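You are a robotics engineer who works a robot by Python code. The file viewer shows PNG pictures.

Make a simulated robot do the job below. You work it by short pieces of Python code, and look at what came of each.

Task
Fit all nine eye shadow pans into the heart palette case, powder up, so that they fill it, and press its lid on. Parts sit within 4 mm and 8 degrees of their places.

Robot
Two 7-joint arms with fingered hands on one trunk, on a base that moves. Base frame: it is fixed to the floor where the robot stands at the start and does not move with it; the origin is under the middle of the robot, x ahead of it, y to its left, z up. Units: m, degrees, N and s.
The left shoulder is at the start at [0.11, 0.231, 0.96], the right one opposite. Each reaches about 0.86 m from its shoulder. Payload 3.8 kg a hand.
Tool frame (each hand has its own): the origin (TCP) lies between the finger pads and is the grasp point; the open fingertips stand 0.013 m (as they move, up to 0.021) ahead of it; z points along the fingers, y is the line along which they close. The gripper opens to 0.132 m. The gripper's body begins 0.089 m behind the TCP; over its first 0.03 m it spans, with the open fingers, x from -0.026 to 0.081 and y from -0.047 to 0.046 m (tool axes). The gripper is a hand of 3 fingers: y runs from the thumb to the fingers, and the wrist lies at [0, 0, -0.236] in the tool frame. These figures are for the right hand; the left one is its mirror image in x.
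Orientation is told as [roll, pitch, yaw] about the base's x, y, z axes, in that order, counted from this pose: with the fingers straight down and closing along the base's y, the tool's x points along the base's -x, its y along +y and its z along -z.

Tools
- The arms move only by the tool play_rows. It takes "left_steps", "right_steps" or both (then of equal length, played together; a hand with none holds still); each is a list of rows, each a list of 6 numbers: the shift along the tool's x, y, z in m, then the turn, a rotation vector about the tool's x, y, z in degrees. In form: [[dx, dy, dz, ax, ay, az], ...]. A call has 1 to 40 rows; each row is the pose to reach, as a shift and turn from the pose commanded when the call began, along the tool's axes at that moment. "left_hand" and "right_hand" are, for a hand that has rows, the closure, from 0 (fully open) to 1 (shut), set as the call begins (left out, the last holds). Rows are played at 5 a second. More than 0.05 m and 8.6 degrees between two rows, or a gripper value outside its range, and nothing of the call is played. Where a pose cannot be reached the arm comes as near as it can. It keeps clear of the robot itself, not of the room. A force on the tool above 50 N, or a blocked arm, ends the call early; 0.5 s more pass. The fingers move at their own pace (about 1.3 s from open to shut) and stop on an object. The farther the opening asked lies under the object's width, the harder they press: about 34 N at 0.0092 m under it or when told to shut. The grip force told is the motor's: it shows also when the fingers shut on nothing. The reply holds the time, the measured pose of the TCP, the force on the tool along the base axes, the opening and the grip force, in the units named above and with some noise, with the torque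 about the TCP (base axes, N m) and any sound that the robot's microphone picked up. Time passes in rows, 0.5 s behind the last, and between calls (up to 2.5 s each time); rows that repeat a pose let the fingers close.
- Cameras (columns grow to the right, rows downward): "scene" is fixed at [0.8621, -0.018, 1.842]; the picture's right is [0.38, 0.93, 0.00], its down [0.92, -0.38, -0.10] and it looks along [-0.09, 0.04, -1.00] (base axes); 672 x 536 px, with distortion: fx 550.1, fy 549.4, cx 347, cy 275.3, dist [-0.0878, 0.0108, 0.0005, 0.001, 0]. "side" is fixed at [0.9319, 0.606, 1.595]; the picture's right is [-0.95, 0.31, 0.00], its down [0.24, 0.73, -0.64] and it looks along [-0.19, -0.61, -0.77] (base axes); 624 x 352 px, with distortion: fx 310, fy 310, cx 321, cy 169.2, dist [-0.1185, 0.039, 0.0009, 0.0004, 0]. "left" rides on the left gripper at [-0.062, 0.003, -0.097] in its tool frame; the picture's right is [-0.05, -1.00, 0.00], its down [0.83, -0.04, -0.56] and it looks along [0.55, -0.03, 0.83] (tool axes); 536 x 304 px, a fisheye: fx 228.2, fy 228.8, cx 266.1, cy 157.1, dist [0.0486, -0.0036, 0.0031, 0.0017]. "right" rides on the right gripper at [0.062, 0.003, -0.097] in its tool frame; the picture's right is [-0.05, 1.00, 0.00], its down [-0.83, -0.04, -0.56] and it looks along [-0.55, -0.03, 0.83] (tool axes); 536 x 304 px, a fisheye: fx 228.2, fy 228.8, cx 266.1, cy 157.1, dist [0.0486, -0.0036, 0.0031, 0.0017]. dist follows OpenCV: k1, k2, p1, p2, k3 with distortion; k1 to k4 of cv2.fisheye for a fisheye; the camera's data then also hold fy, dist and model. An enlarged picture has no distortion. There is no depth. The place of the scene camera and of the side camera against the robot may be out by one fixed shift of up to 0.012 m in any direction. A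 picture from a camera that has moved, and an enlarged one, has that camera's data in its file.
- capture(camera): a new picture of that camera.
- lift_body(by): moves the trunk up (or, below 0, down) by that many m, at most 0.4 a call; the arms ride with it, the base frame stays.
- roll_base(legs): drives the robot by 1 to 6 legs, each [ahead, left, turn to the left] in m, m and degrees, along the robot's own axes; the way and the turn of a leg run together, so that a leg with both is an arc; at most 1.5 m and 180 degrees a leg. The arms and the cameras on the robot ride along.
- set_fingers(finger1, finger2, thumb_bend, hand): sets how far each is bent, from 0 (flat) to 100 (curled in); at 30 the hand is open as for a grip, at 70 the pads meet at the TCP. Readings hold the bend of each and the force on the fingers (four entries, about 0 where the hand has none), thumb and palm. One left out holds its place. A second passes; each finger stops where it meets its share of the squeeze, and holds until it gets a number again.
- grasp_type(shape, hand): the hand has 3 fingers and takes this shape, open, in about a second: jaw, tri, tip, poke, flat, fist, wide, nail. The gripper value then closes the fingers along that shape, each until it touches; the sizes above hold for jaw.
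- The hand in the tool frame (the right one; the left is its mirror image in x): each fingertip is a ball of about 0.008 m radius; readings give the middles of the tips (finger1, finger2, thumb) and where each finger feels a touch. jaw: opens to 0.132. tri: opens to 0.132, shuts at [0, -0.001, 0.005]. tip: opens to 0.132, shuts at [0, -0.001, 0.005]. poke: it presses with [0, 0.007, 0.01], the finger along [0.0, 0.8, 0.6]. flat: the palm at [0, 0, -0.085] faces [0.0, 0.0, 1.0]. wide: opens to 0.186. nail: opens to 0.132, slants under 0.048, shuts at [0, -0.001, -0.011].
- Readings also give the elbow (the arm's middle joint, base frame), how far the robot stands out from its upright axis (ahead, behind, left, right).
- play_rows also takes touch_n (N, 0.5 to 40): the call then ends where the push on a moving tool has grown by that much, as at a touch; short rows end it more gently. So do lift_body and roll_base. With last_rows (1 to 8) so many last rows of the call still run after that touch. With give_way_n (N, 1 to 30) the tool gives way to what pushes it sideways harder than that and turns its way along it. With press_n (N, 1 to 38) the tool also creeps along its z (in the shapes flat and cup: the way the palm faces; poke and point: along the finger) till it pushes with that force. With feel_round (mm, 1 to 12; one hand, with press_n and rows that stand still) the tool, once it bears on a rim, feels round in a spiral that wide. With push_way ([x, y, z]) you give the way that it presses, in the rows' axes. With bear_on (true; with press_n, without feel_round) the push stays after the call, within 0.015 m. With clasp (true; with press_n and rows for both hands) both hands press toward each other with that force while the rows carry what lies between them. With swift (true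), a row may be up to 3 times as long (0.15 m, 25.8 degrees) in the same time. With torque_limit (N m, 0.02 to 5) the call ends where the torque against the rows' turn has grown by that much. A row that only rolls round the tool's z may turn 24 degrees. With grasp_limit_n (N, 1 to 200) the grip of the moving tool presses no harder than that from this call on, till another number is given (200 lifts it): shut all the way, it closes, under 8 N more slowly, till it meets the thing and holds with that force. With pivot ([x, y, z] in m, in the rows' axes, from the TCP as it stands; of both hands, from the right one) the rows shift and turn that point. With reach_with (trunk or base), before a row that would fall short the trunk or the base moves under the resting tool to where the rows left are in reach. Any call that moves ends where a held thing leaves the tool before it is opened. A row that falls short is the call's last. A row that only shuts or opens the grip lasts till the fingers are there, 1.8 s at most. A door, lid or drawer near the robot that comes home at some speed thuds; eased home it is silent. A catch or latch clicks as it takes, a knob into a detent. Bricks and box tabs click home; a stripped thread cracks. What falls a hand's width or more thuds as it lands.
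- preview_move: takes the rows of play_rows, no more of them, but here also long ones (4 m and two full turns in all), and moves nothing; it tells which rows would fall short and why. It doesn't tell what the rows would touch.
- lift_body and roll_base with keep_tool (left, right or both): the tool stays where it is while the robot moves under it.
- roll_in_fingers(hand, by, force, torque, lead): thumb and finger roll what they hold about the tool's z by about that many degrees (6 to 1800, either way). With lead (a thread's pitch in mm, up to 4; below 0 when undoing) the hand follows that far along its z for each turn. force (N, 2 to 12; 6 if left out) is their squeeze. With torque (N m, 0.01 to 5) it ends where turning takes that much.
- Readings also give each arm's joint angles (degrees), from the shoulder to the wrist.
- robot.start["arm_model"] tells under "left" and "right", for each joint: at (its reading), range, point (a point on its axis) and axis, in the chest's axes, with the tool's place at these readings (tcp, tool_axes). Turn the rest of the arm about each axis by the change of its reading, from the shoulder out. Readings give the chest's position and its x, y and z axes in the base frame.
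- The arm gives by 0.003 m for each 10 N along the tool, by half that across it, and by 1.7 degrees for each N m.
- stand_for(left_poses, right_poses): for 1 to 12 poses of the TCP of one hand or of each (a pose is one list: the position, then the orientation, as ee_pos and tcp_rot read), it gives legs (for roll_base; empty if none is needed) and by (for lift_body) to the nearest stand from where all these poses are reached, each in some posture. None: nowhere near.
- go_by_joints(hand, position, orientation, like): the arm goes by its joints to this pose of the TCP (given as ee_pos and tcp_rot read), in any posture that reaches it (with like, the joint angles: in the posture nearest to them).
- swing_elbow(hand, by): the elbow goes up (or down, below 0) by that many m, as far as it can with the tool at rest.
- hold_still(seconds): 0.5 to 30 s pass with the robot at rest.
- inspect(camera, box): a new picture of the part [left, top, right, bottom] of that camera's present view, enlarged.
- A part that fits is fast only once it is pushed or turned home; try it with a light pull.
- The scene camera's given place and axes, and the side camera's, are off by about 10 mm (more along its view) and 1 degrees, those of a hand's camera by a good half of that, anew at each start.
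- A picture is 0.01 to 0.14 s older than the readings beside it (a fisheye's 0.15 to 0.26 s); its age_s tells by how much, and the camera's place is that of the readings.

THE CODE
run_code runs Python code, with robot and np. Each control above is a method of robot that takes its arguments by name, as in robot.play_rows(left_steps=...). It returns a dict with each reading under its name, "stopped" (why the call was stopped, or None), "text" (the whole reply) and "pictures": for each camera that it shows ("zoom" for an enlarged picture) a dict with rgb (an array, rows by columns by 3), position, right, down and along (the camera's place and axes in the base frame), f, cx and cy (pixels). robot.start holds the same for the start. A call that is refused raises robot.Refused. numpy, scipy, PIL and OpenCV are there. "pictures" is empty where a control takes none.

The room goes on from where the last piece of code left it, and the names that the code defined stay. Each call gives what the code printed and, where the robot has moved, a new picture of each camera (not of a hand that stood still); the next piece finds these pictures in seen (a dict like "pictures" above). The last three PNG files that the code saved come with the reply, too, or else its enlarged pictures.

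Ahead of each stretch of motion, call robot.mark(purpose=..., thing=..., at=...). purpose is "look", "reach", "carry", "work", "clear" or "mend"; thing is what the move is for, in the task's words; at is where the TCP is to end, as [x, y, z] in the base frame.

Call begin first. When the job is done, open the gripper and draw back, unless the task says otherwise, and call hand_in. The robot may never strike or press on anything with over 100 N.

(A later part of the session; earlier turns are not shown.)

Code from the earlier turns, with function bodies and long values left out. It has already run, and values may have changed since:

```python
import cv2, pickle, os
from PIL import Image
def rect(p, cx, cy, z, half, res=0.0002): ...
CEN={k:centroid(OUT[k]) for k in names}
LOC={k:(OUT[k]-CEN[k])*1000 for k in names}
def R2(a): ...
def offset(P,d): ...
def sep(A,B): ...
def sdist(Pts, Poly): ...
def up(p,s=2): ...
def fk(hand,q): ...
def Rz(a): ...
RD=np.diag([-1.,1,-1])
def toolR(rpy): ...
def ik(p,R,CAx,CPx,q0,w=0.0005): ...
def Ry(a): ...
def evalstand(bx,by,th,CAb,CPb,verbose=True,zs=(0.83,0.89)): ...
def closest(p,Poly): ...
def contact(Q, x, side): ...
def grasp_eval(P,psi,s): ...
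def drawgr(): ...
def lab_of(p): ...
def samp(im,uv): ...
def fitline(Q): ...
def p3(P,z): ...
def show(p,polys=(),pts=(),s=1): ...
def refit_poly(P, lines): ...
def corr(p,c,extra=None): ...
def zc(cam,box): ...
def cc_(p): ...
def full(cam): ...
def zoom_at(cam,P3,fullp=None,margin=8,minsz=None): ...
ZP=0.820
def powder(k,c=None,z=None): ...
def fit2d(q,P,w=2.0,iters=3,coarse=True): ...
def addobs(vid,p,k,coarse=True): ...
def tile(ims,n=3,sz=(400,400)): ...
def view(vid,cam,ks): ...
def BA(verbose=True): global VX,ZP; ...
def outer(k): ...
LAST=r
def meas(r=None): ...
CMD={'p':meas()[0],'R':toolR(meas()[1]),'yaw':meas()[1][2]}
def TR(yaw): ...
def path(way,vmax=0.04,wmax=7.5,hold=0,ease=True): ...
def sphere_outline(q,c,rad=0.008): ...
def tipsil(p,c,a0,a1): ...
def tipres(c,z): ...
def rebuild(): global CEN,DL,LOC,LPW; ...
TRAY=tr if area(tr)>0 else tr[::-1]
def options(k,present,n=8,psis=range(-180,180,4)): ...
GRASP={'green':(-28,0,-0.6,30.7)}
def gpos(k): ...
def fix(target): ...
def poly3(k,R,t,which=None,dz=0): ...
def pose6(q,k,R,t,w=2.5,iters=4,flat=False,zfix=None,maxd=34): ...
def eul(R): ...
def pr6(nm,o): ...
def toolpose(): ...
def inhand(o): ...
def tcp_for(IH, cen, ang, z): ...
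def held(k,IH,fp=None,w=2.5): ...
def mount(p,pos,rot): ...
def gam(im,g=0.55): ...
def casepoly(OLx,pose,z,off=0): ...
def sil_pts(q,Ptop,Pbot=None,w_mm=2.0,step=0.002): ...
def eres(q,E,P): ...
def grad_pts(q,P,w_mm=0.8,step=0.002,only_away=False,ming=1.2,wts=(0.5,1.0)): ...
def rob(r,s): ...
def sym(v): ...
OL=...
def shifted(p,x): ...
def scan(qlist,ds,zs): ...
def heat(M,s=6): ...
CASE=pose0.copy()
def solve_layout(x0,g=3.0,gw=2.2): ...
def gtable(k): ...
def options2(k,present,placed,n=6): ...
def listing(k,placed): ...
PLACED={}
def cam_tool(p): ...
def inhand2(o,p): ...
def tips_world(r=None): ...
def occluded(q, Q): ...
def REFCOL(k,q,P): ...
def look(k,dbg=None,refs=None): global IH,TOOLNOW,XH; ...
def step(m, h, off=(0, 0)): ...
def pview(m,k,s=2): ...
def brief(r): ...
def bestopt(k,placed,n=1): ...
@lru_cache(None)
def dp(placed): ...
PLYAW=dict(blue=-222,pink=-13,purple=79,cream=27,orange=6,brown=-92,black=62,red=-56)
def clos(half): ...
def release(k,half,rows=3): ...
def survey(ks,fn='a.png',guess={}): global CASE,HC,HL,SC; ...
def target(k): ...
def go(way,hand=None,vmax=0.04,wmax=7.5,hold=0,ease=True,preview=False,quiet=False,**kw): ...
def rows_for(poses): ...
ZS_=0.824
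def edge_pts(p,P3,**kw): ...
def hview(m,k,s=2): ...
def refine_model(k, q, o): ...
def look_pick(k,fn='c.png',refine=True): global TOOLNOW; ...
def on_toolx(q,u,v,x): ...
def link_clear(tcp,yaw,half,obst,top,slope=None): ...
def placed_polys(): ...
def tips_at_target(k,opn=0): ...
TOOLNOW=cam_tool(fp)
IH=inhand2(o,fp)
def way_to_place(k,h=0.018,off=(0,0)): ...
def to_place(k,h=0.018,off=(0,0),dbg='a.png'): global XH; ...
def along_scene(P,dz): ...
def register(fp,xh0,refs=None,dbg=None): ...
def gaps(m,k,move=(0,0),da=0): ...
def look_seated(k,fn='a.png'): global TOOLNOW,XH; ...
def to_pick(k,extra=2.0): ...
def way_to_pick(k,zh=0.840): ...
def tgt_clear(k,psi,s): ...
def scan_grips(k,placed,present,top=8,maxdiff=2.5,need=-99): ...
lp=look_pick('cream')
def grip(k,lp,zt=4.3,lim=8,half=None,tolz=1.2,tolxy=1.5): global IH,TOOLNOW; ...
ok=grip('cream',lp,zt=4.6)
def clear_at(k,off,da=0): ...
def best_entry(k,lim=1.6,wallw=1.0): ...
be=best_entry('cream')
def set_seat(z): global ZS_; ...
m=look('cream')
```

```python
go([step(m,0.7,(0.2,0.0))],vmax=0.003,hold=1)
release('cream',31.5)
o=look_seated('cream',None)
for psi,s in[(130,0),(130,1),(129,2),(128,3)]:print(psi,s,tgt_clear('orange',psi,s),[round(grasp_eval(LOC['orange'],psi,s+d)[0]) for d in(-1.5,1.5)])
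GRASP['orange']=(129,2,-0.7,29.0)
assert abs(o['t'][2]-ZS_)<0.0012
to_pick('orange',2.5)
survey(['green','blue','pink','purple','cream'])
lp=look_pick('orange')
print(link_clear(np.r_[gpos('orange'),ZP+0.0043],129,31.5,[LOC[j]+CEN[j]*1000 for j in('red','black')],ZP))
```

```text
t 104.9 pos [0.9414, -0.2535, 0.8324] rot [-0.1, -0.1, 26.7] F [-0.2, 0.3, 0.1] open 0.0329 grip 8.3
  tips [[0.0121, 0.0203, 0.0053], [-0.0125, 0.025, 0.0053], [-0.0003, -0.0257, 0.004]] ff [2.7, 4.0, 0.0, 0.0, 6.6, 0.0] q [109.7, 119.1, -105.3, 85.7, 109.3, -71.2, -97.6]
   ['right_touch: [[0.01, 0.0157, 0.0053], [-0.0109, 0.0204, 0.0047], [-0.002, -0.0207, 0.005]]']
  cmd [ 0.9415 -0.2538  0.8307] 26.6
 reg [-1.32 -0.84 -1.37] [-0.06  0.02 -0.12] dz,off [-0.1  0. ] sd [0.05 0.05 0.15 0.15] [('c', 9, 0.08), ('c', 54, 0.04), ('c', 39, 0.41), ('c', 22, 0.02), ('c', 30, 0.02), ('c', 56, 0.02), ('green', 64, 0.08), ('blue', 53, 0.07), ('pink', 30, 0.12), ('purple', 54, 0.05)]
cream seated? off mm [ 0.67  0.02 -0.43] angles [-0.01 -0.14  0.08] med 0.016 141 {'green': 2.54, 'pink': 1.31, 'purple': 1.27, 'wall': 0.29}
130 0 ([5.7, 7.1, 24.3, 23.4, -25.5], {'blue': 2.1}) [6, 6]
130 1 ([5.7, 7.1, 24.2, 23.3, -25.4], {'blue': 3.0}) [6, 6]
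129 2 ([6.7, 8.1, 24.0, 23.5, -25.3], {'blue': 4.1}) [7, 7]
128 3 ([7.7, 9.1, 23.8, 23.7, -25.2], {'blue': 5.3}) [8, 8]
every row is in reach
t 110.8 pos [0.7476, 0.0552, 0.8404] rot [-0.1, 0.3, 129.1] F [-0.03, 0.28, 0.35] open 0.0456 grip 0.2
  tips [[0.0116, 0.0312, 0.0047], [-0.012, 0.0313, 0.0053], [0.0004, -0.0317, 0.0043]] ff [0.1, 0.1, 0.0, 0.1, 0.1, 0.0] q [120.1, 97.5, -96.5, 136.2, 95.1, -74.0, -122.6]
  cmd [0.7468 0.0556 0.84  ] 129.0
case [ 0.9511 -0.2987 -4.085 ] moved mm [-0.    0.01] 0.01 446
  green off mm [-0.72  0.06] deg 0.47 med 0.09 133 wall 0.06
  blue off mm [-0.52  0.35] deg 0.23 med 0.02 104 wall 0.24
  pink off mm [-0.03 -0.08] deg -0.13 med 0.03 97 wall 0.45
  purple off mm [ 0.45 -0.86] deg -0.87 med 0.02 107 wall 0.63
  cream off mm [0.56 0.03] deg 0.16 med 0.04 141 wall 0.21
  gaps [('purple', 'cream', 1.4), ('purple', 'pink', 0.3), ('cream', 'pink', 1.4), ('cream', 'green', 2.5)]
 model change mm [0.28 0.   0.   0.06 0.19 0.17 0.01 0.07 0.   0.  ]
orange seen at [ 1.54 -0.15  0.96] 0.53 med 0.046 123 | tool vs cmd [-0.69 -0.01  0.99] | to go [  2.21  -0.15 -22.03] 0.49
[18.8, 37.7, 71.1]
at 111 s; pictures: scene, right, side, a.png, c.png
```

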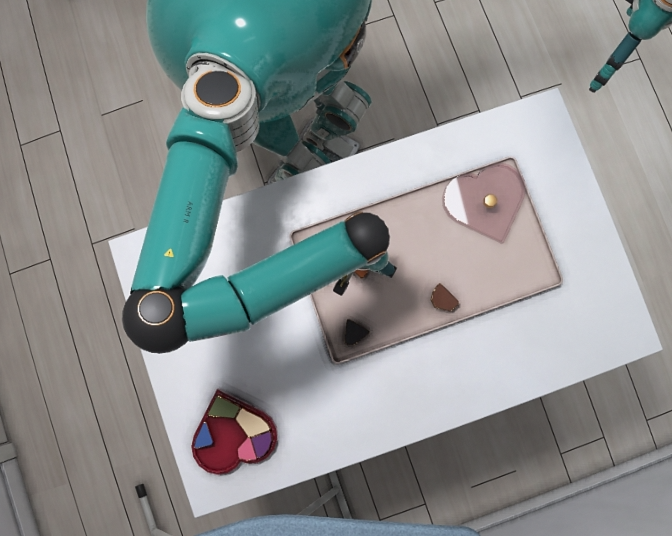

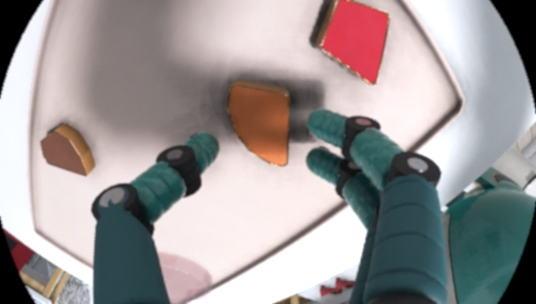

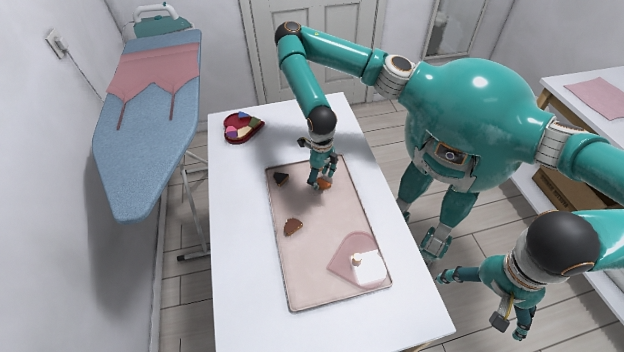

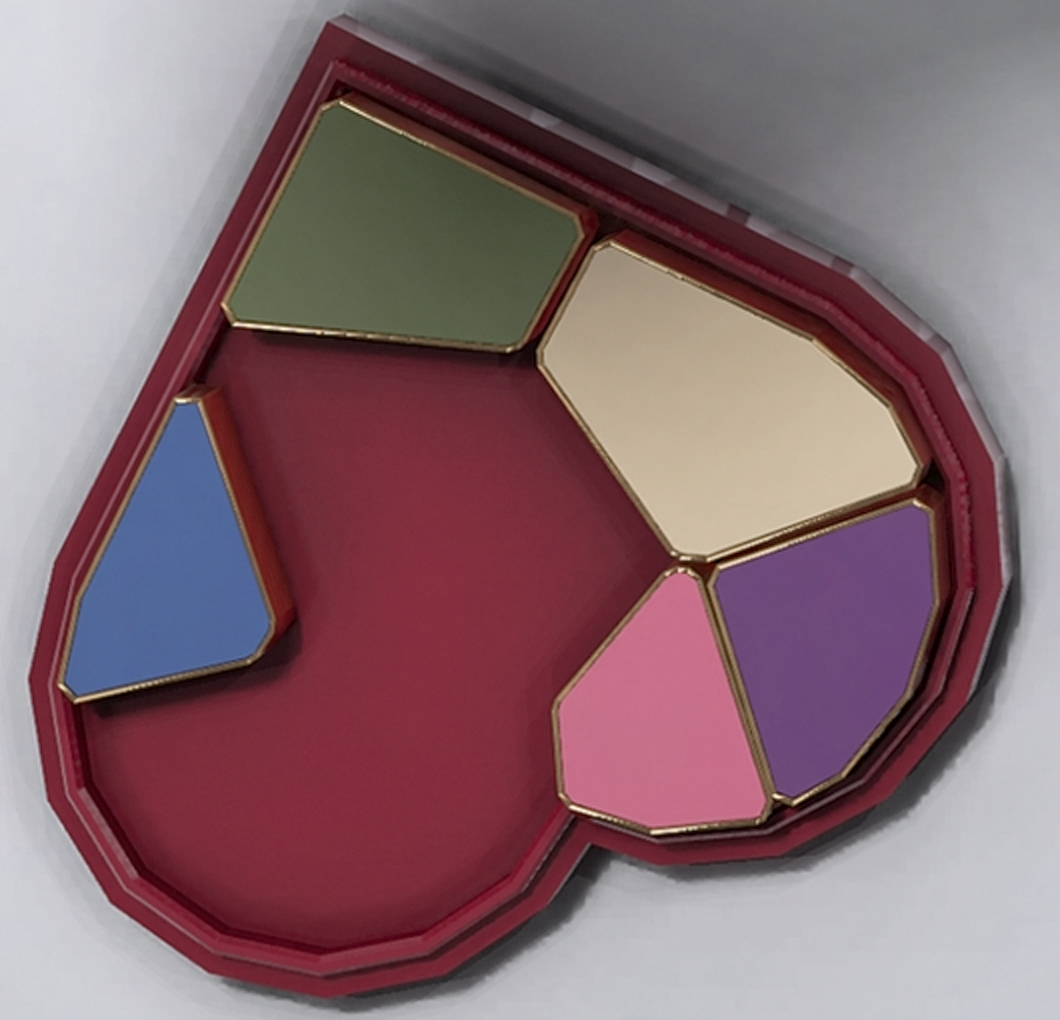

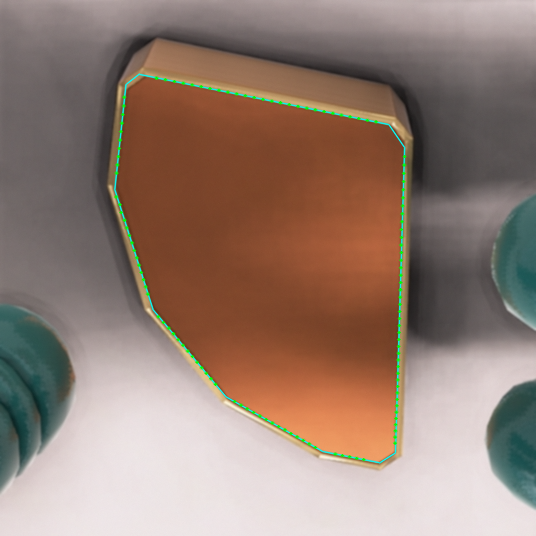

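```python
ok=grip('orange',lp,zt=4.4);print(ok)
if ok:
    print(clear_at('orange',np.zeros(2)));be=best_entry('orange',lim=1.2);print(be)
    m=to_place('orange',h=0.017,off=be[1]);print(gaps(m,'orange'))
```

```text
F [0.9, 0.0, -0.2] ff [0.0, 0.0, 0.1, 0.0, 0.0, 0.1] None
orange seen at [ 1.02 -1.01  1.32] 0.58 med 0.026 122 | tool vs cmd [ 0.37 -0.11  1.88] | to go [-1.58 -0.75 -4.92] -0.01
 correcting [-1.6 -0.8 -0.5]
t 114.8 pos [0.7484, 0.0543, 0.8223] rot [-0.2, 0.3, 129.4] F [-0.03, 0.05, 0.11] open 0.0298 grip 7.9
  tips [[0.0122, 0.023, 0.0049], [-0.0124, 0.0218, 0.0045], [0.0001, -0.0244, 0.0038]] ff [3.4, 3.3, 0.0, 0.0, 6.7, 0.0] q [117.5, 96.6, -97.4, 135.8, 92.3, -71.8, -122.6]
   ['right_touch: [[0.0118, 0.0168, 0.0046], [-0.0109, 0.0165, 0.0052], [0.0006, -0.017, 0.0049]]']
  cmd [0.7474 0.0547 0.8219] 129.5
 in hand [2.05 0.39 3.74] [-6.0000e-02  5.8000e-01 -1.2893e+02] med 0.013 80
 at target (np.float64(362.76197336587023), {'green': array([51.6, 73.4, 87.5]), 'blue': array([ 4.1, 27.3, 24.1]), 'pink': array([31.9, 24.8, 72.6]), 'purple': array([ 60.1,  57.9, 105.4]), 'cream': array([ 53.9,  60.1, 102.7])}, array([-41.6, -18.1,   6.9]))
True
{'blue': 1.78, 'wall': 0.32}
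(np.float64(1.2072967038573101), (np.float64(-0.4), np.float64(1.0)), 0.5, {'blue': 1.36, 'wall': 1.34})
every row is in reach
t 119.9 pos [0.9755, -0.3532, 0.8474] rot [-0.2, 0.2, 2.8] F [0.26, -0.02, -0.62] open 0.0298 grip 8.4
  tips [[0.0122, 0.023, 0.0049], [-0.0124, 0.0218, 0.0045], [0.0001, -0.0244, 0.0038]] ff [3.3, 3.3, 0.0, 0.0, 6.4, 0.0] q [106.8, 113.5, -109.7, 58.6, 120.2, -75.0, -97.3]
   ['right_touch: [[0.0113, 0.0162, 0.0051], [-0.0114, 0.016, 0.005], [0.001, -0.0168, 0.0052]]']
  cmd [ 0.9741 -0.3531  0.8467] 2.8
 in hand [1.75 0.2  4.46] [   0.73    2.48 -128.93] med 0.029 82
 reg [ 0.68 -1.38 -0.42] [ 0.02  0.05 -0.28] dz,off [-0.04  0.02] sd [0.06 0.07 0.22 0.19] [('c', 15, 0.02), ('c', 3, 0.01), ('c', 20, 0.04), ('c', 3, 0.03), ('blue', 53, 0.06), ('pink', 19, 0.04), ('purple', 33, 0.05), ('cream', 71, 0.05)]
 pan in case frame [ 0.9726 -0.3539  0.8422] [   0.73    2.22 -126.18] | to go mm [-0.49 -0.97] deg 0.01 above seat mm 17.66
 actual-cmd mm [ 0.24 -0.9  -0.12]
{'blue': 2.15, 'wall': 0.45}
at 120 s; pictures: scene, right, side, c.png, a.png
```

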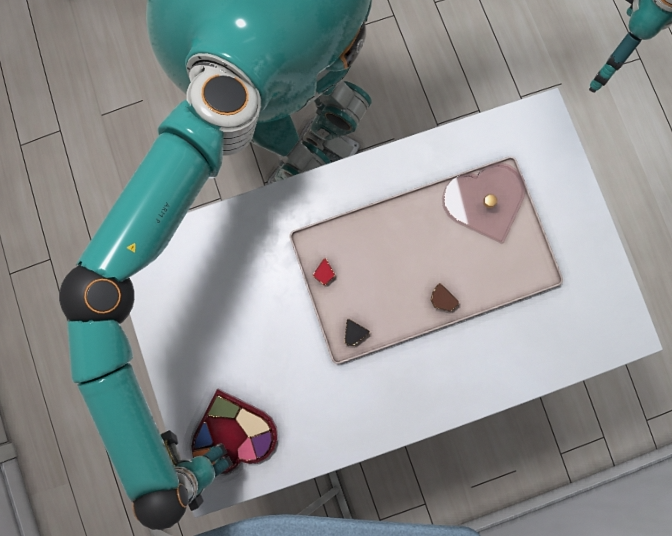

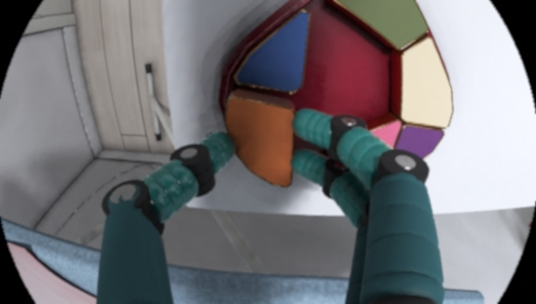

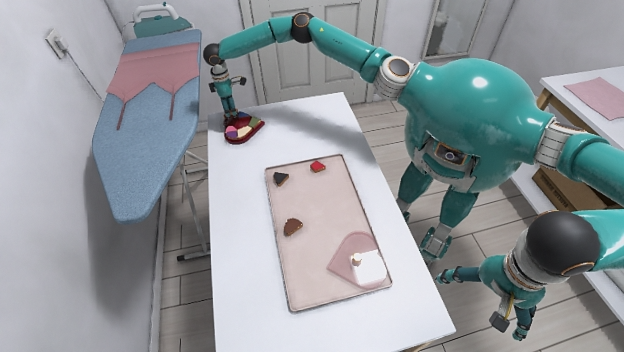

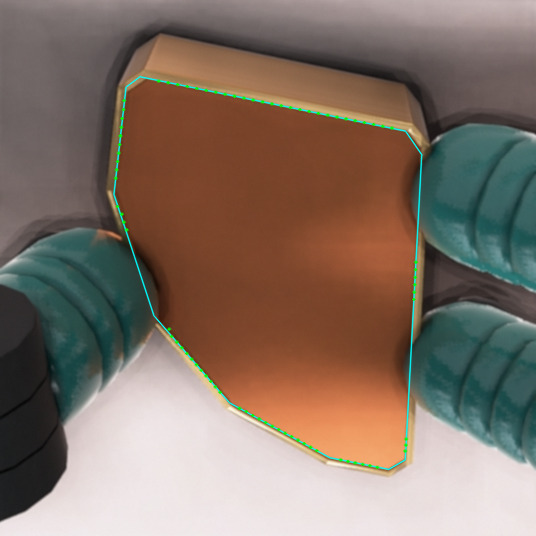

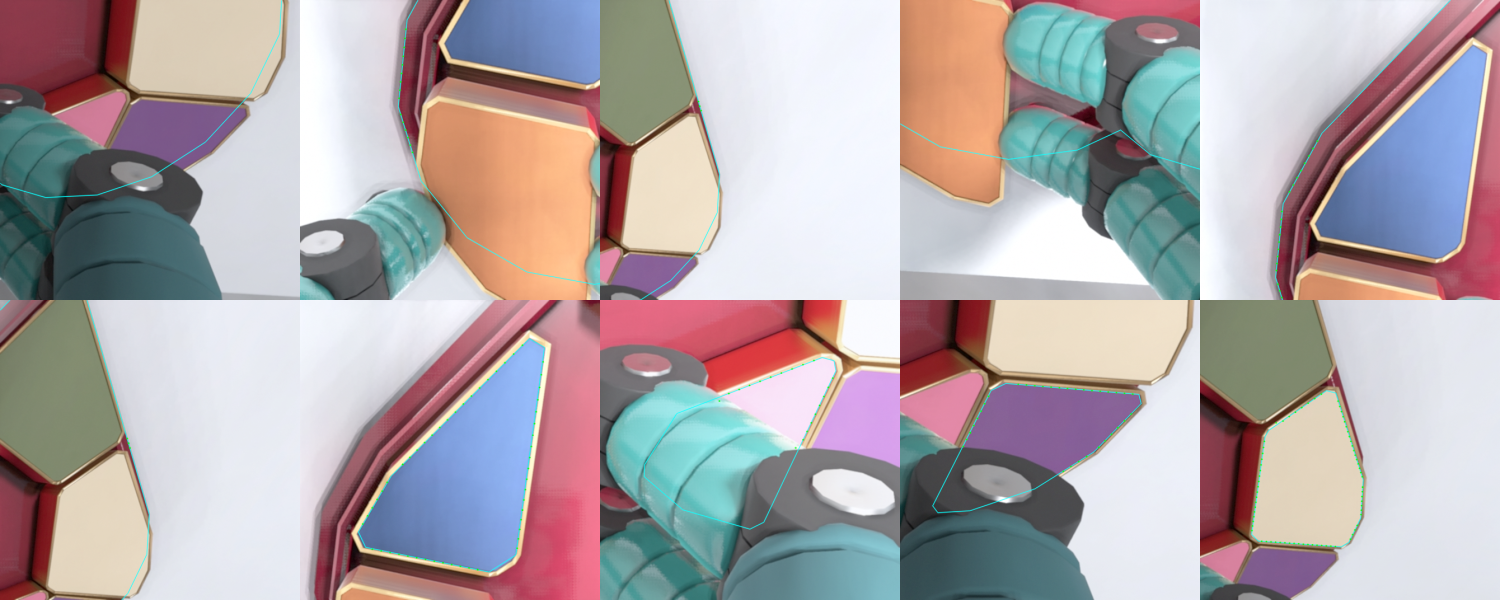

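```python
Image.fromarray(hview(m,'orange',1)).save('b.png')
w1=step(m,14.5,(-0.4,1.0));w2=step(m,2.5,(-0.4,1.0))
go([w1,w2],vmax=0.004,hold=3)
m=look('orange');print(gaps(m,'orange'))
Image.fromarray(pview(m,'orange',1)).save('a.png')
```

```text
t 121.9 pos [0.9759, -0.3533, 0.8318] rot [-0.2, 0.2, 2.8] F [-0.02, -0.17, -0.39] open 0.0299 grip 7.9
  tips [[0.0122, 0.023, 0.0049], [-0.0124, 0.0218, 0.0045], [-0.0003, -0.0229, 0.0029]] ff [3.7, 2.8, 0.0, 0.0, 6.3, 0.0] q [105.0, 112.7, -111.5, 58.9, 122.7, -72.1, -97.9]
   ['right_touch: [[0.0116, 0.018, 0.0053], [-0.0112, 0.0155, 0.0051], [0.0009, -0.0171, 0.0048]]']
  cmd [ 0.9732 -0.3531  0.8316] 2.8
 in hand [1.64 0.22 4.8 ] [   0.55    2.03 -128.64] med 0.025 79
 reg [ 0.54  0.75 -2.37] [-0.    0.09 -0.13] dz,off [ 0.03 -0.01] sd [0.05 0.07 0.15 0.14] [('c', 25, 0.03), ('c', 3, 0.09), ('c', 31, 0.04), ('c', 33, 0.02), ('c', 11, 0.18), ('blue', 53, 0.06), ('pink', 14, 0.49), ('purple', 34, 0.07), ('cream', 71, 0.07)]
 pan in case frame [ 0.9727 -0.353   0.8257] [   0.56    1.78 -125.82] | to go mm [-0.54 -1.83] deg -0.35 above seat mm 1.15
{'blue': 2.13, 'wall': 0.68}
at 122 s; pictures: scene, right, side, b.png, a.png
```

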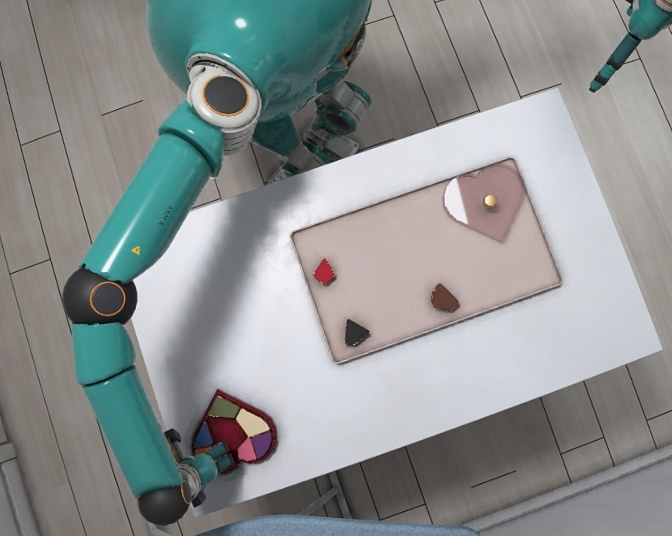

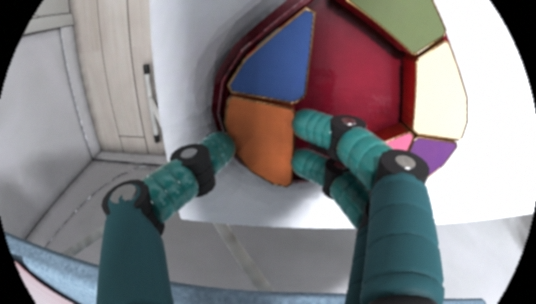

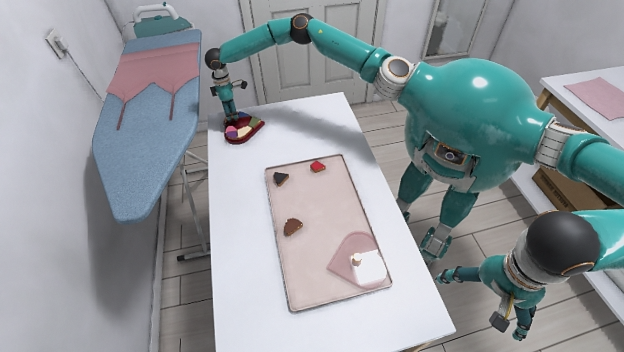

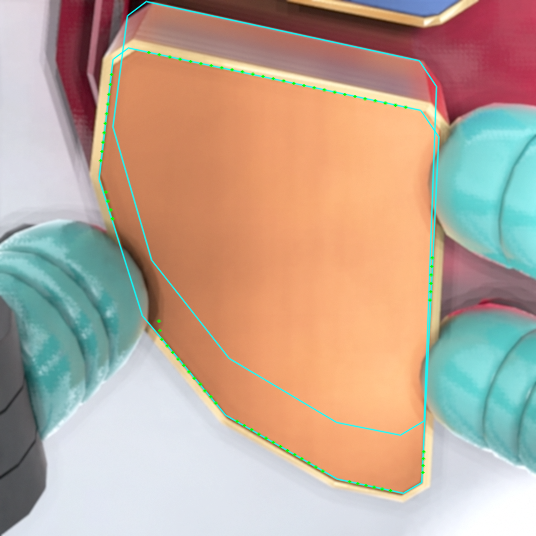

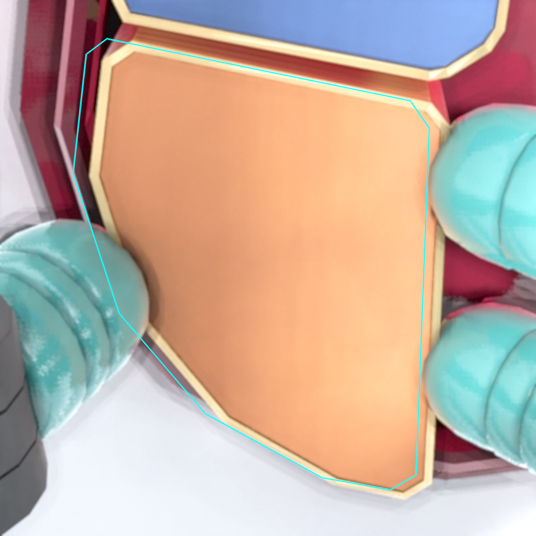

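```python
print(clear_at('orange',np.array([-0.3,-0.3])))
go([step(m,0.9,(-0.3,-0.3))],vmax=0.002,hold=2)
m=look('orange');print(gaps(m,'orange'))
Image.fromarray(pview(m,'orange',1)).save('a.png')
```

```text
{'blue': 1.55, 'wall': 0.18}
t 123.2 pos [0.9739, -0.3541, 0.8327] rot [0.2, -0.1, 2.6] F [-0.13, -0.04, -0.11] open 0.0299 grip 8.4
  tips [[0.0122, 0.023, 0.0049], [-0.0124, 0.0218, 0.0045], [-0.0003, -0.0229, 0.0029]] ff [3.9, 2.8, 0.0, 0.0, 6.1, 0.0] q [104.9, 112.9, -111.6, 58.9, 123.2, -71.9, -98.1]
   ['right_touch: [[0.0122, 0.0167, 0.0055], [-0.0106, 0.0162, 0.005], [0.0014, -0.0168, 0.0052]]']
  cmd [ 0.9724 -0.3552  0.8313] 2.4
 in hand [1.58 0.2  4.95] [   0.49    2.25 -128.64] med 0.03 79
 reg [ 0.18 -1.17 -2.  ] [ 0.08 -0.   -0.18] dz,off [0.03 0.02] sd [0.05 0.07 0.17 0.15] [('c', 23, 0.03), ('c', 4, 0.08), ('c', 5, 0.02), ('c', 17, 0.03), ('blue', 53, 0.07), ('pink', 12, 0.3), ('purple', 32, 0.02), ('cream', 71, 0.05)]
 pan in case frame [ 0.9713 -0.3553  0.8255] [   0.45    2.36 -126.19] | to go mm [0.76 0.36] deg 0.02 above seat mm 1.01
{'blue': 1.18, 'wall': 0.28}
at 123 s; pictures: scene, side, a.png
```

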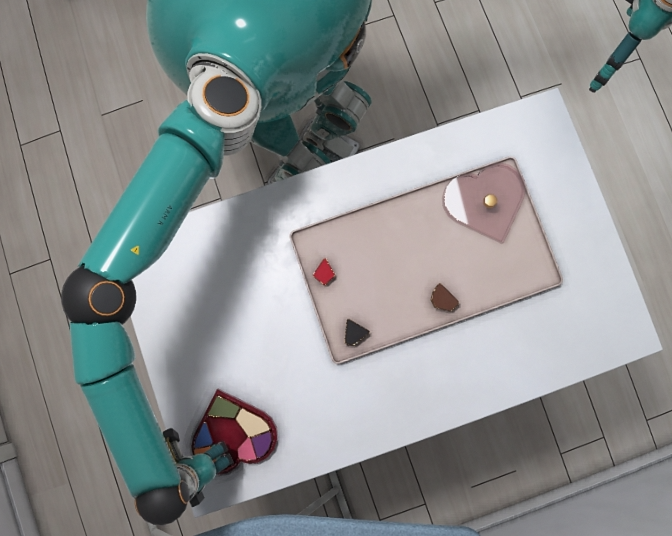

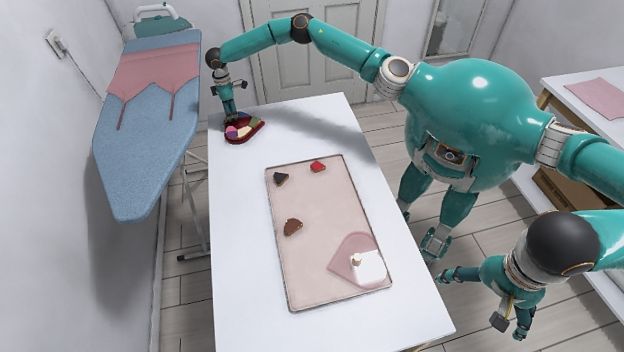

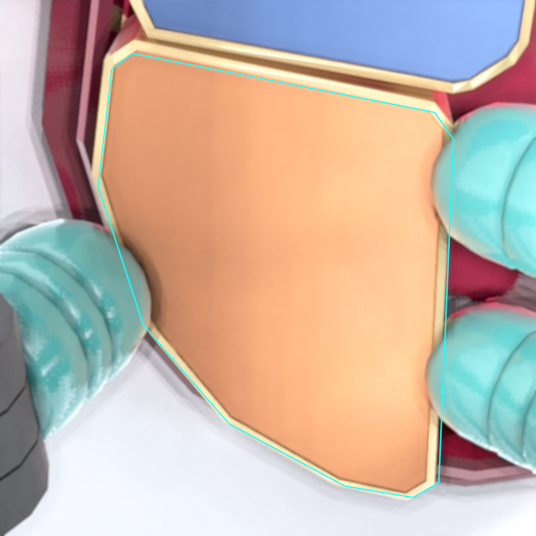

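```python
ims=[];TRZ=0.812
for k in('brown','black','red'):
    p=zoom_at('scene',p3(CEN[k][None],ZP));q=cc_(p)
    im=rect(q,CEN[k][0],CEN[k][1],TRZ,0.065,0.00025).copy()
    f=lambda P:np.round(((P-CEN[k])/0.00025+259.5)[...,::-1]).astype(np.int32)
    cv2.polylines(im,[f(TRAY)],True,(0,255,255),1,cv2.LINE_AA)
    psi,s,mid,half=GRASP[k] if k!='brown' else (106,2.5,-0.6,38.5)
    for x,y in((s-12,mid+half),(s+12,mid+half),(s,mid-half)):
        cv2.circle(im,tuple(int(v) for v in f(CEN[k]+R2(psi)@np.array([x,y])/1000)),32,(0,255,0),1,cv2.LINE_AA)
    ims.append(im)
Image.fromarray(np.hstack(ims)).save('a.png')
p=zoom_at('side',p3(CEN['black'][None],ZP));q=cc_(p)
Image.fromarray(show(q,[p3(TRAY,TRZ)],s=2)).save('b.png')
print(tgt_clear('brown',106,2.5))
```

```text
([2.0, 29.1, 31.3, 35.3, -34.1], {'blue': 4.0, 'pink': 11.0})
at 123 s; pictures: a.png, b.png
```

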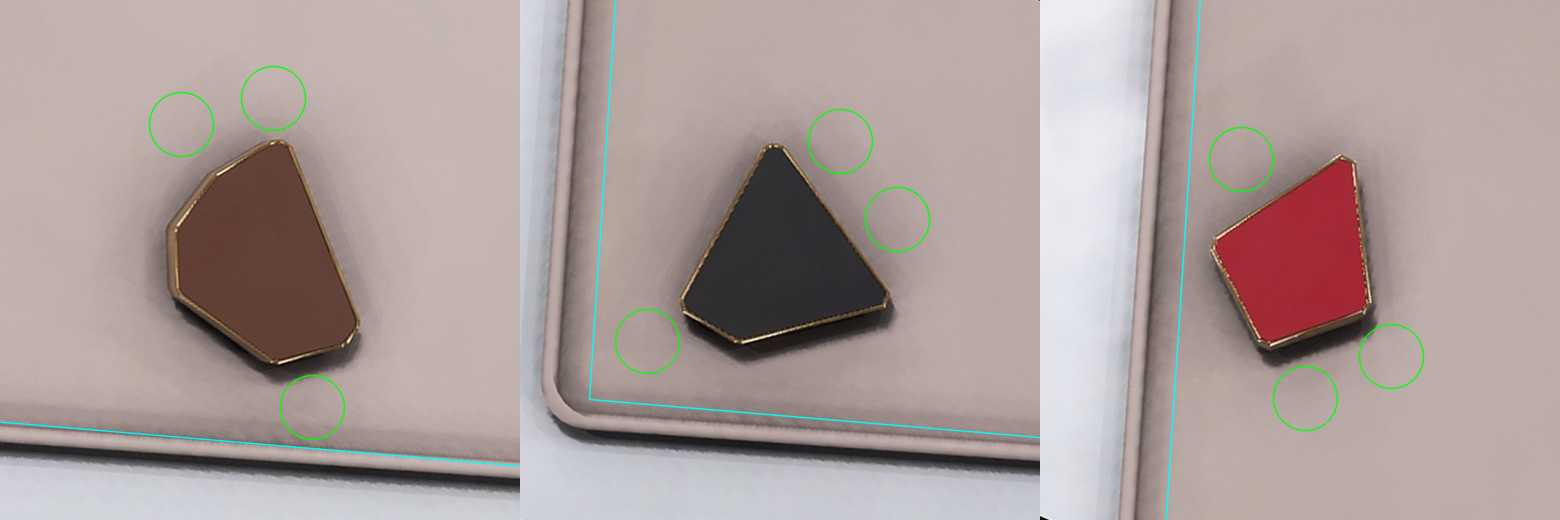

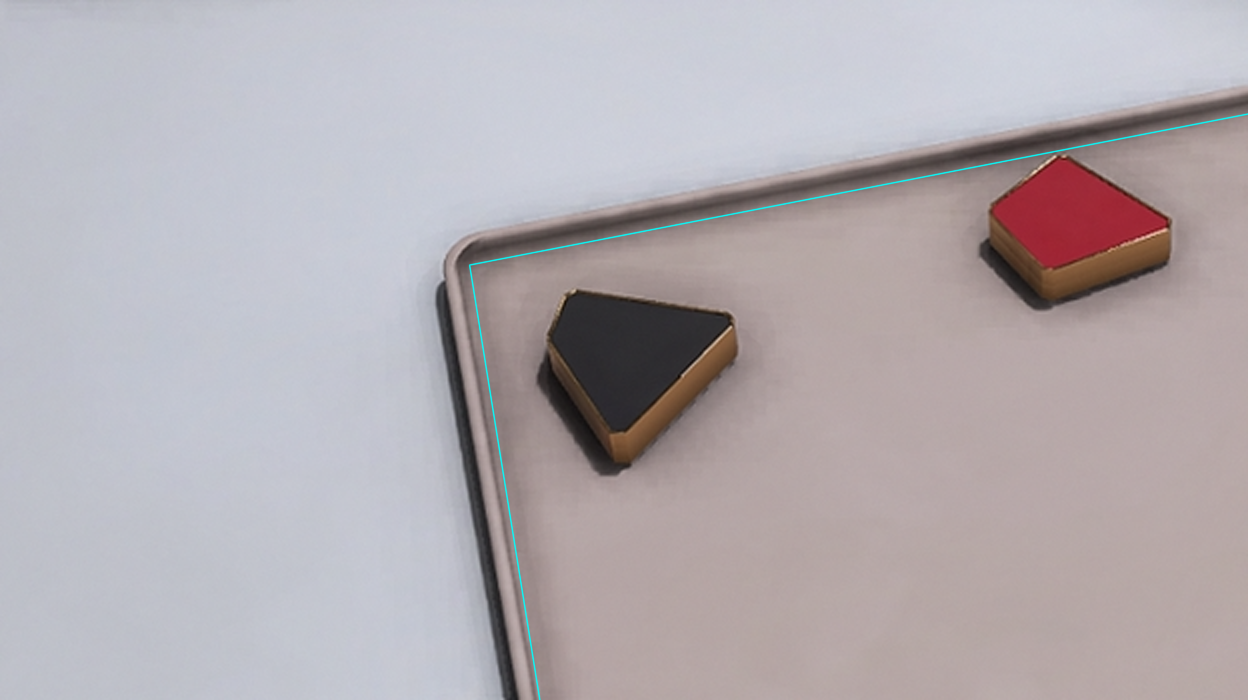

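```python
for psi in(100,104,108,112):
    for s in(-1,0,1,2,3):
        Q=LOC['brown']@R2(psi);cs=[contact(Q,s-12,1),contact(Q,s+12,1),contact(Q,s,-1)]
        print(psi,s,[round(np.degrees(np.arctan2(c[2][0],abs(c[2][1])))) for c in cs],tgt_clear('brown',psi,s))
```

```text
100 -1 [38, -24, -1] ([4.8, 37.6, 30.0, 36.5, -34.6], {'blue': 11.0, 'pink': 10.5})
100 0 [29, -32, -8] ([6.4, 31.8, 30.6, 35.9, -34.5], {'blue': 10.0, 'pink': 11.7})
100 1 [21, -32, -8] ([6.4, 31.8, 31.1, 35.3, -34.4], {'blue': 8.9})
100 2 [19, -32, -8] ([6.4, 31.8, 31.4, 34.7, -34.2], {'blue': 7.9})
100 3 [19, -32, -8] ([6.4, 31.8, 31.8, 34.1, -34.1], {'blue': 6.9})
104 -1 [38, -9, -4] ([14.0, 38.3, 29.2, 36.5, -34.3], {'blue': 8.6, 'pink': 8.0})
104 0 [38, -16, -4] ([10.4, 38.3, 29.9, 36.2, -34.3], {'blue': 7.6, 'pink': 9.2})
104 1 [35, -24, -4] ([5.2, 34.6, 30.7, 35.9, -34.2], {'blue': 6.6, 'pink': 10.5})
104 2 [26, -32, -4] ([0.9, 32.2, 31.3, 35.3, -34.1], {'blue': 5.6, 'pink': 11.6})
104 3 [19, -36, -4] ([8.5, 35.8, 31.7, 34.6, -34.1], {'blue': 4.6})
108 -1 [34, 5, 0] ([22.1, 34.3, 28.6, 35.8, -34.2], {'blue': 6.4, 'pink': 5.7})
108 0 [34, -2, 0] ([17.1, 34.3, 29.3, 35.8, -34.2], {'blue': 5.4, 'pink': 6.8})
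108 1 [34, -9, 0] ([13.4, 34.3, 29.9, 35.7, -34.2], {'blue': 4.4, 'pink': 8.0})
108 2 [34, -17, 0] ([7.2, 34.3, 30.6, 35.5, -34.2], {'blue': 3.4, 'pink': 9.2})
108 3 [32, -24, 0] ([2.7, 32.0, 31.3, 35.1, -34.2], {'blue': 2.4, 'pink': 10.3})
112 -1 [30, 7, 4] ([20.3, 30.3, 28.2, 34.7, -34.2], {'blue': 4.1, 'pink': 3.5})
112 0 [30, 7, 4] ([20.4, 30.3, 28.8, 34.8, -34.3], {'blue': 3.1, 'pink': 4.6})
112 1 [30, 4, 4] ([18.9, 30.3, 29.4, 34.9, -34.4], {'blue': 2.1, 'pink': 5.7})
112 2 [30, -3, 4] ([13.6, 30.3, 30.0, 34.9, -34.4], {'blue': 1.1, 'pink': 6.8})
112 3 [30, -10, 4] ([9.6, 30.3, 30.6, 34.8, -34.5], {'blue': 0.1, 'pink': 7.9})
at 123 s; pictures: none, as the robot has not moved
```

```python
GRASP['brown']=(106,1.5,-0.8,39.8);PLYAW['brown']=-94
release('orange',29.5)
o=look_seated('orange',None)
assert abs(o['t'][2]-ZS_)<0.0015 and np.abs(eul(o['R'])[:2]).max()<3
to_pick('brown',0.5)
survey(['green','blue','pink','purple','cream','orange'])
lp=look_pick('brown')
```

```text
reg [ 0.17 -1.16 -1.96] [ 0.05 -0.04 -0.18] dz,off [0.05 0.02] sd [0.06 0.07 0.15 0.13] [('c', 34, 0.04), ('c', 7, 0.03), ('c', 5, 0.02), ('c', 17, 0.02), ('c', 20, 0.08), ('blue', 53, 0.08), ('pink', 18, 0.83), ('purple', 7, 1.0), ('cream', 71, 0.04)]
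orange seated? off mm [-1.04 -0.57 -0.01] angles [ 0.32  0.66 -0.63] med 0.029 122 {'blue': 0.82, 'wall': 0.2}
every row is in reach
t 129.3 pos [0.8743, 0.171, 0.8419] rot [-0.1, -0.1, 105.9] F [0.29, -0.26, -0.17] open 0.0621 grip 0.0
  tips [[0.0125, 0.0386, 0.0046], [-0.0117, 0.0387, 0.0047], [0.0003, -0.0399, 0.004]] ff [0.1, 0.0, 0.1, 0.0, 0.1, 0.0] q [119.6, 74.0, -94.9, 97.3, 101.8, -76.1, -115.4]
  cmd [0.873 0.172 0.84 ] 106.0
case [ 0.9511 -0.2987 -4.0885] moved mm [0. 0.] 0.0 446
  green off mm [-0.7   0.08] deg 0.31 med 0.06 133 wall 0.13
  blue off mm [-0.54  0.36] deg 0.13 med 0.02 104 wall 0.26
  pink off mm [-0.03 -0.07] deg -0.13 med 0.03 97 wall 0.45
  purple off mm [ 0.43 -0.85] deg -0.85 med 0.02 107 wall 0.64
  cream off mm [0.54 0.02] deg 0.15 med 0.04 141 wall 0.22
  orange off mm [-1.06 -0.46] deg -1.23 med 0.1 122 wall 0.27
  gaps [('orange', 'blue', 0.5), ('purple', 'cream', 1.4), ('purple', 'pink', 0.3), ('cream', 'pink', 1.4), ('cream', 'green', 2.5)]
 model change mm [0.11 0.09 0.03 0.01 0.   0.55 0.   0.01 0.   0.2 ]
brown seen at [ 1.68 -1.59  0.62] -0.23 med 0.025 127 | tool vs cmd [ 1.41 -1.36  2.47] | to go [  0.28  -0.23 -23.84] -0.1
at 129 s; pictures: scene, right, side, a.png, c.png
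```

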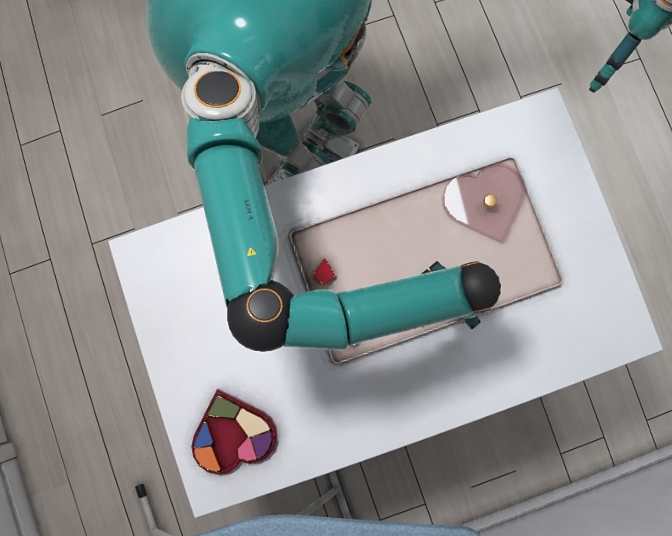

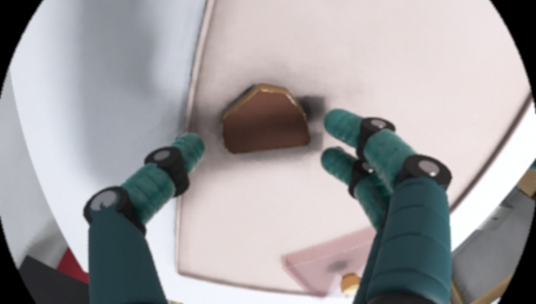

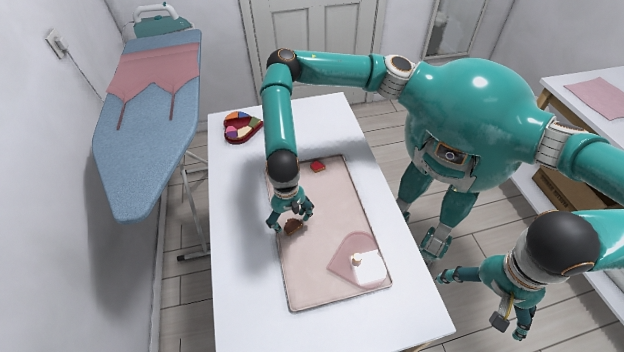

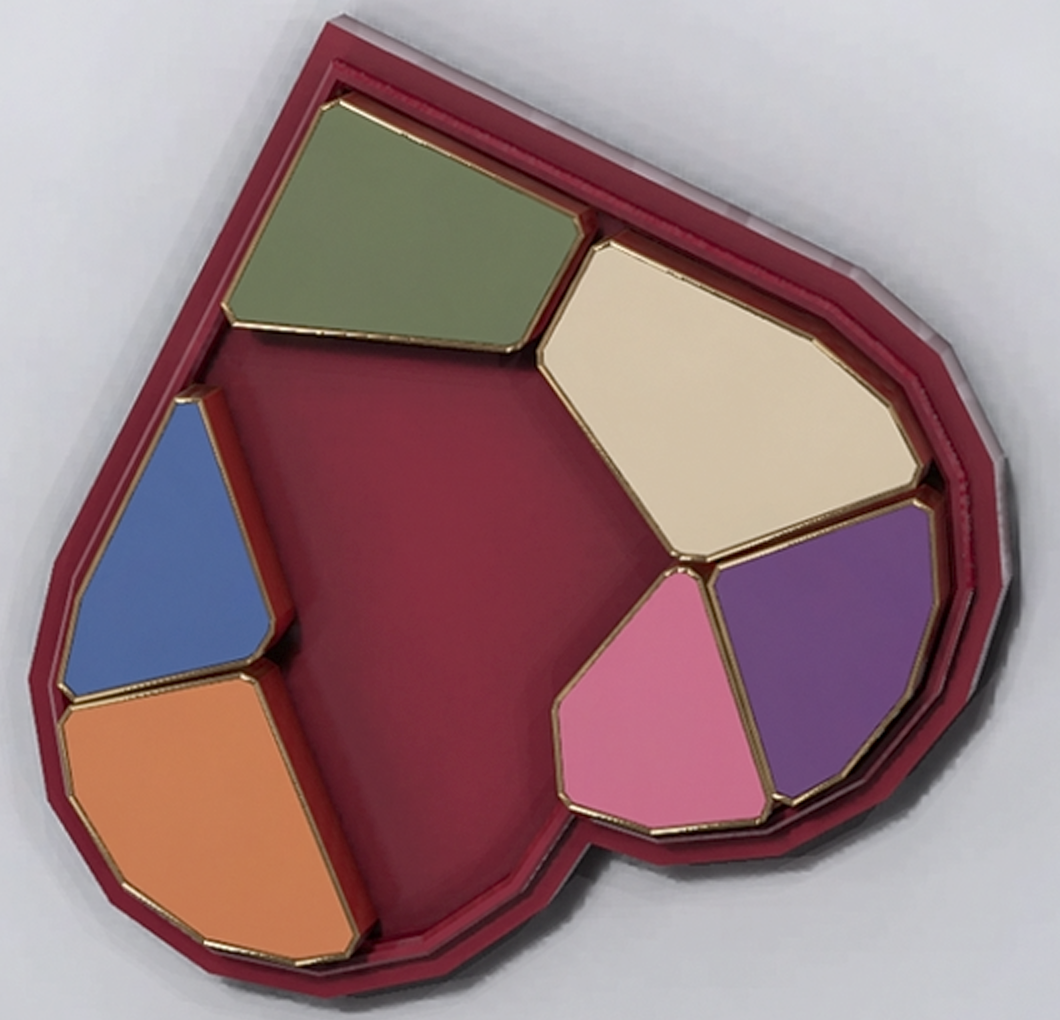

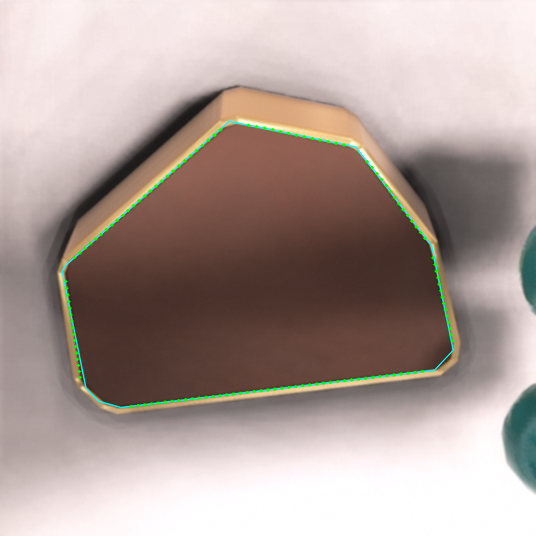

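```python
q=cc_(lp['pic']);o=lp['o']
for _ in range(2):
    LPW['brown']=refine_model('brown',q,o)
LOC['brown']=offset(LPW['brown'],0.9)
lp=look_pick('brown',None,refine=False)
ok=grip('brown',lp,zt=4.6);print(ok)
```

```text
model change mm [0.11 0.09 0.03 0.01 0.   0.55 0.   0.01 0.   0.2 ]
 model change mm [0.   0.01 0.   0.   0.   0.   0.   0.   0.   0.  ]
brown seen at [ 1.68 -1.59  0.62] -0.22 med 0.007 127 | tool vs cmd [ 1.41 -1.36  2.47] | to go [  0.28  -0.23 -23.84] -0.1
 F [-0.9, -0.6, -0.1] ff [0.0, 0.0, 0.0, 0.0, 0.4, 0.1] None
brown seen at [ 0.4  -0.72  0.15] -0.09 med 0.01 127 | tool vs cmd [-0.3   0.11  0.94] | to go [ 0.42 -0.59 -3.54] -0.1
t 132.7 pos [0.8746, 0.172, 0.822] rot [-0.2, -0.1, 105.9] F [0.01, 0.05, 0.41] open 0.0465 grip 7.5
  tips [[0.0121, 0.0294, 0.0054], [-0.0122, 0.0336, 0.0062], [0.0005, -0.0314, 0.0042]] ff [3.0, 4.5, 0.0, 0.0, 7.7, 0.1] q [117.5, 72.9, -96.3, 97.0, 100.5, -73.2, -115.1]
   ['right_touch: [[0.0076, 0.0235, 0.0052], [-0.0107, 0.0282, 0.0048], [-0.0001, -0.0266, 0.0039]]']
  cmd [0.8733 0.1718 0.8208] 105.9
 in hand [ 2.41 -0.14  3.86] [-1.1000e-01 -5.0000e-02 -1.0798e+02] med 0.01 94
 at target (np.float64(268.1375471081478), {'green': array([82.5, 96.2, 32.2]), 'blue': array([53.6, 50.5,  3.5]), 'pink': array([ 9.7, 32.1, 32.9]), 'purple': array([35.7, 60.2, 53.5]), 'cream': array([53.5, 74.4, 39.3]), 'orange': array([20.4,  2.5, 12.6])}, array([  6.3,   5.9, -38.4]))
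True
at 133 s; pictures: scene, right, side, c.png
```

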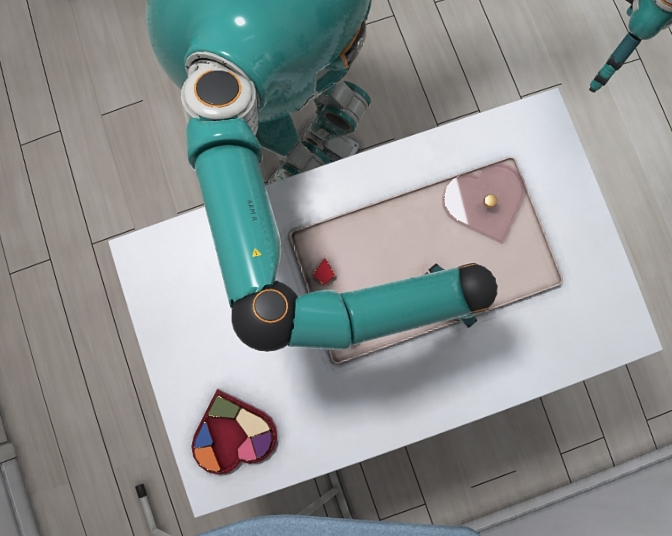

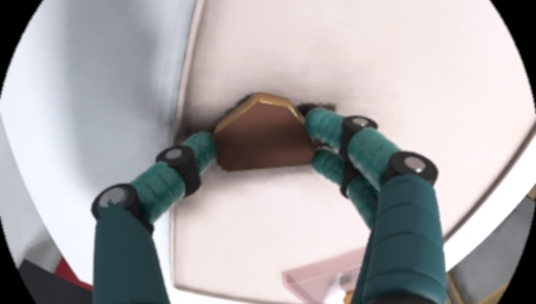

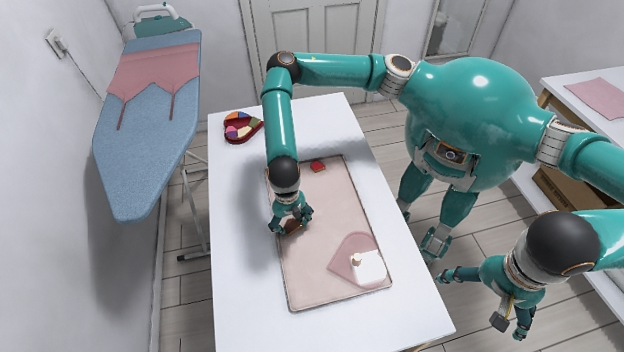

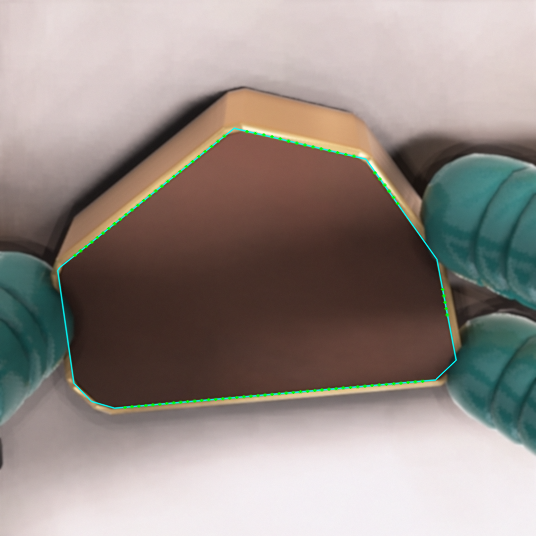

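```python
print(clear_at('brown',np.zeros(2)));be=best_entry('brown',lim=1.6);print(be)
m=to_place('brown',h=0.017,off=be[1]);print(gaps(m,'brown'))
Image.fromarray(hview(m,'brown',1)).save('b.png')
```

```text
{'blue': 1.74, 'pink': 1.12, 'orange': 1.34, 'wall': 0.3}
(np.float64(1.0375378874876469), (np.float64(-0.8), np.float64(0.2)), 0, {'blue': 1.18, 'pink': 1.18, 'orange': 1.56, 'wall': 1.12})
every row is in reach
t 139.6 pos [0.9773, -0.3209, 0.848] rot [0.2, -0.1, -91.7] F [0.25, -0.12, -0.88] open 0.046 grip 7.8
  tips [[0.0114, 0.0278, 0.0048], [-0.0122, 0.0336, 0.0062], [0.0001, -0.0332, 0.0041]] ff [3.3, 5.2, 0.1, 0.0, 8.5, 0.0] q [107.0, 114.3, -106.6, 65.2, 116.6, -74.5, 4.1]
   ['right_touch: [[0.0073, 0.0238, 0.0056], [-0.0113, 0.0267, 0.0054], [-0.0001, -0.0264, 0.0037]]']
  cmd [ 0.9757 -0.3219  0.8469] -91.9
 in hand [ 1.88 -0.46  4.3 ] [  -0.49   -0.66 -108.47] med 0.018 91
 reg [-1.85 -0.99 -1.17] [ 0.03  0.07 -0.1 ] dz,off [-0.16 -0.03] sd [0.05 0.05 0.16 0.16] [('c', 23, 0.03), ('c', 4, 0.27), ('c', 43, 0.06), ('c', 15, 0.08), ('c', 6, 0.05), ('c', 25, 0.07), ('green', 68, 0.1), ('blue', 24, 0.09), ('pink', 51, 0.08), ('cream', 58, 0.02), ('orange', 35, 0.09)]
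 pan in case frame [ 0.9751 -0.3209  0.8421] [ -0.49  -0.45 159.71] | to go mm [1.41 0.31] deg 0.45 above seat mm 17.57
 actual-cmd mm [-0.23 -0.91 -0.48]
{'blue': 0.4, 'pink': 1.79, 'orange': 1.26, 'wall': 1.68}
at 140 s; pictures: scene, right, side, a.png, b.png
```

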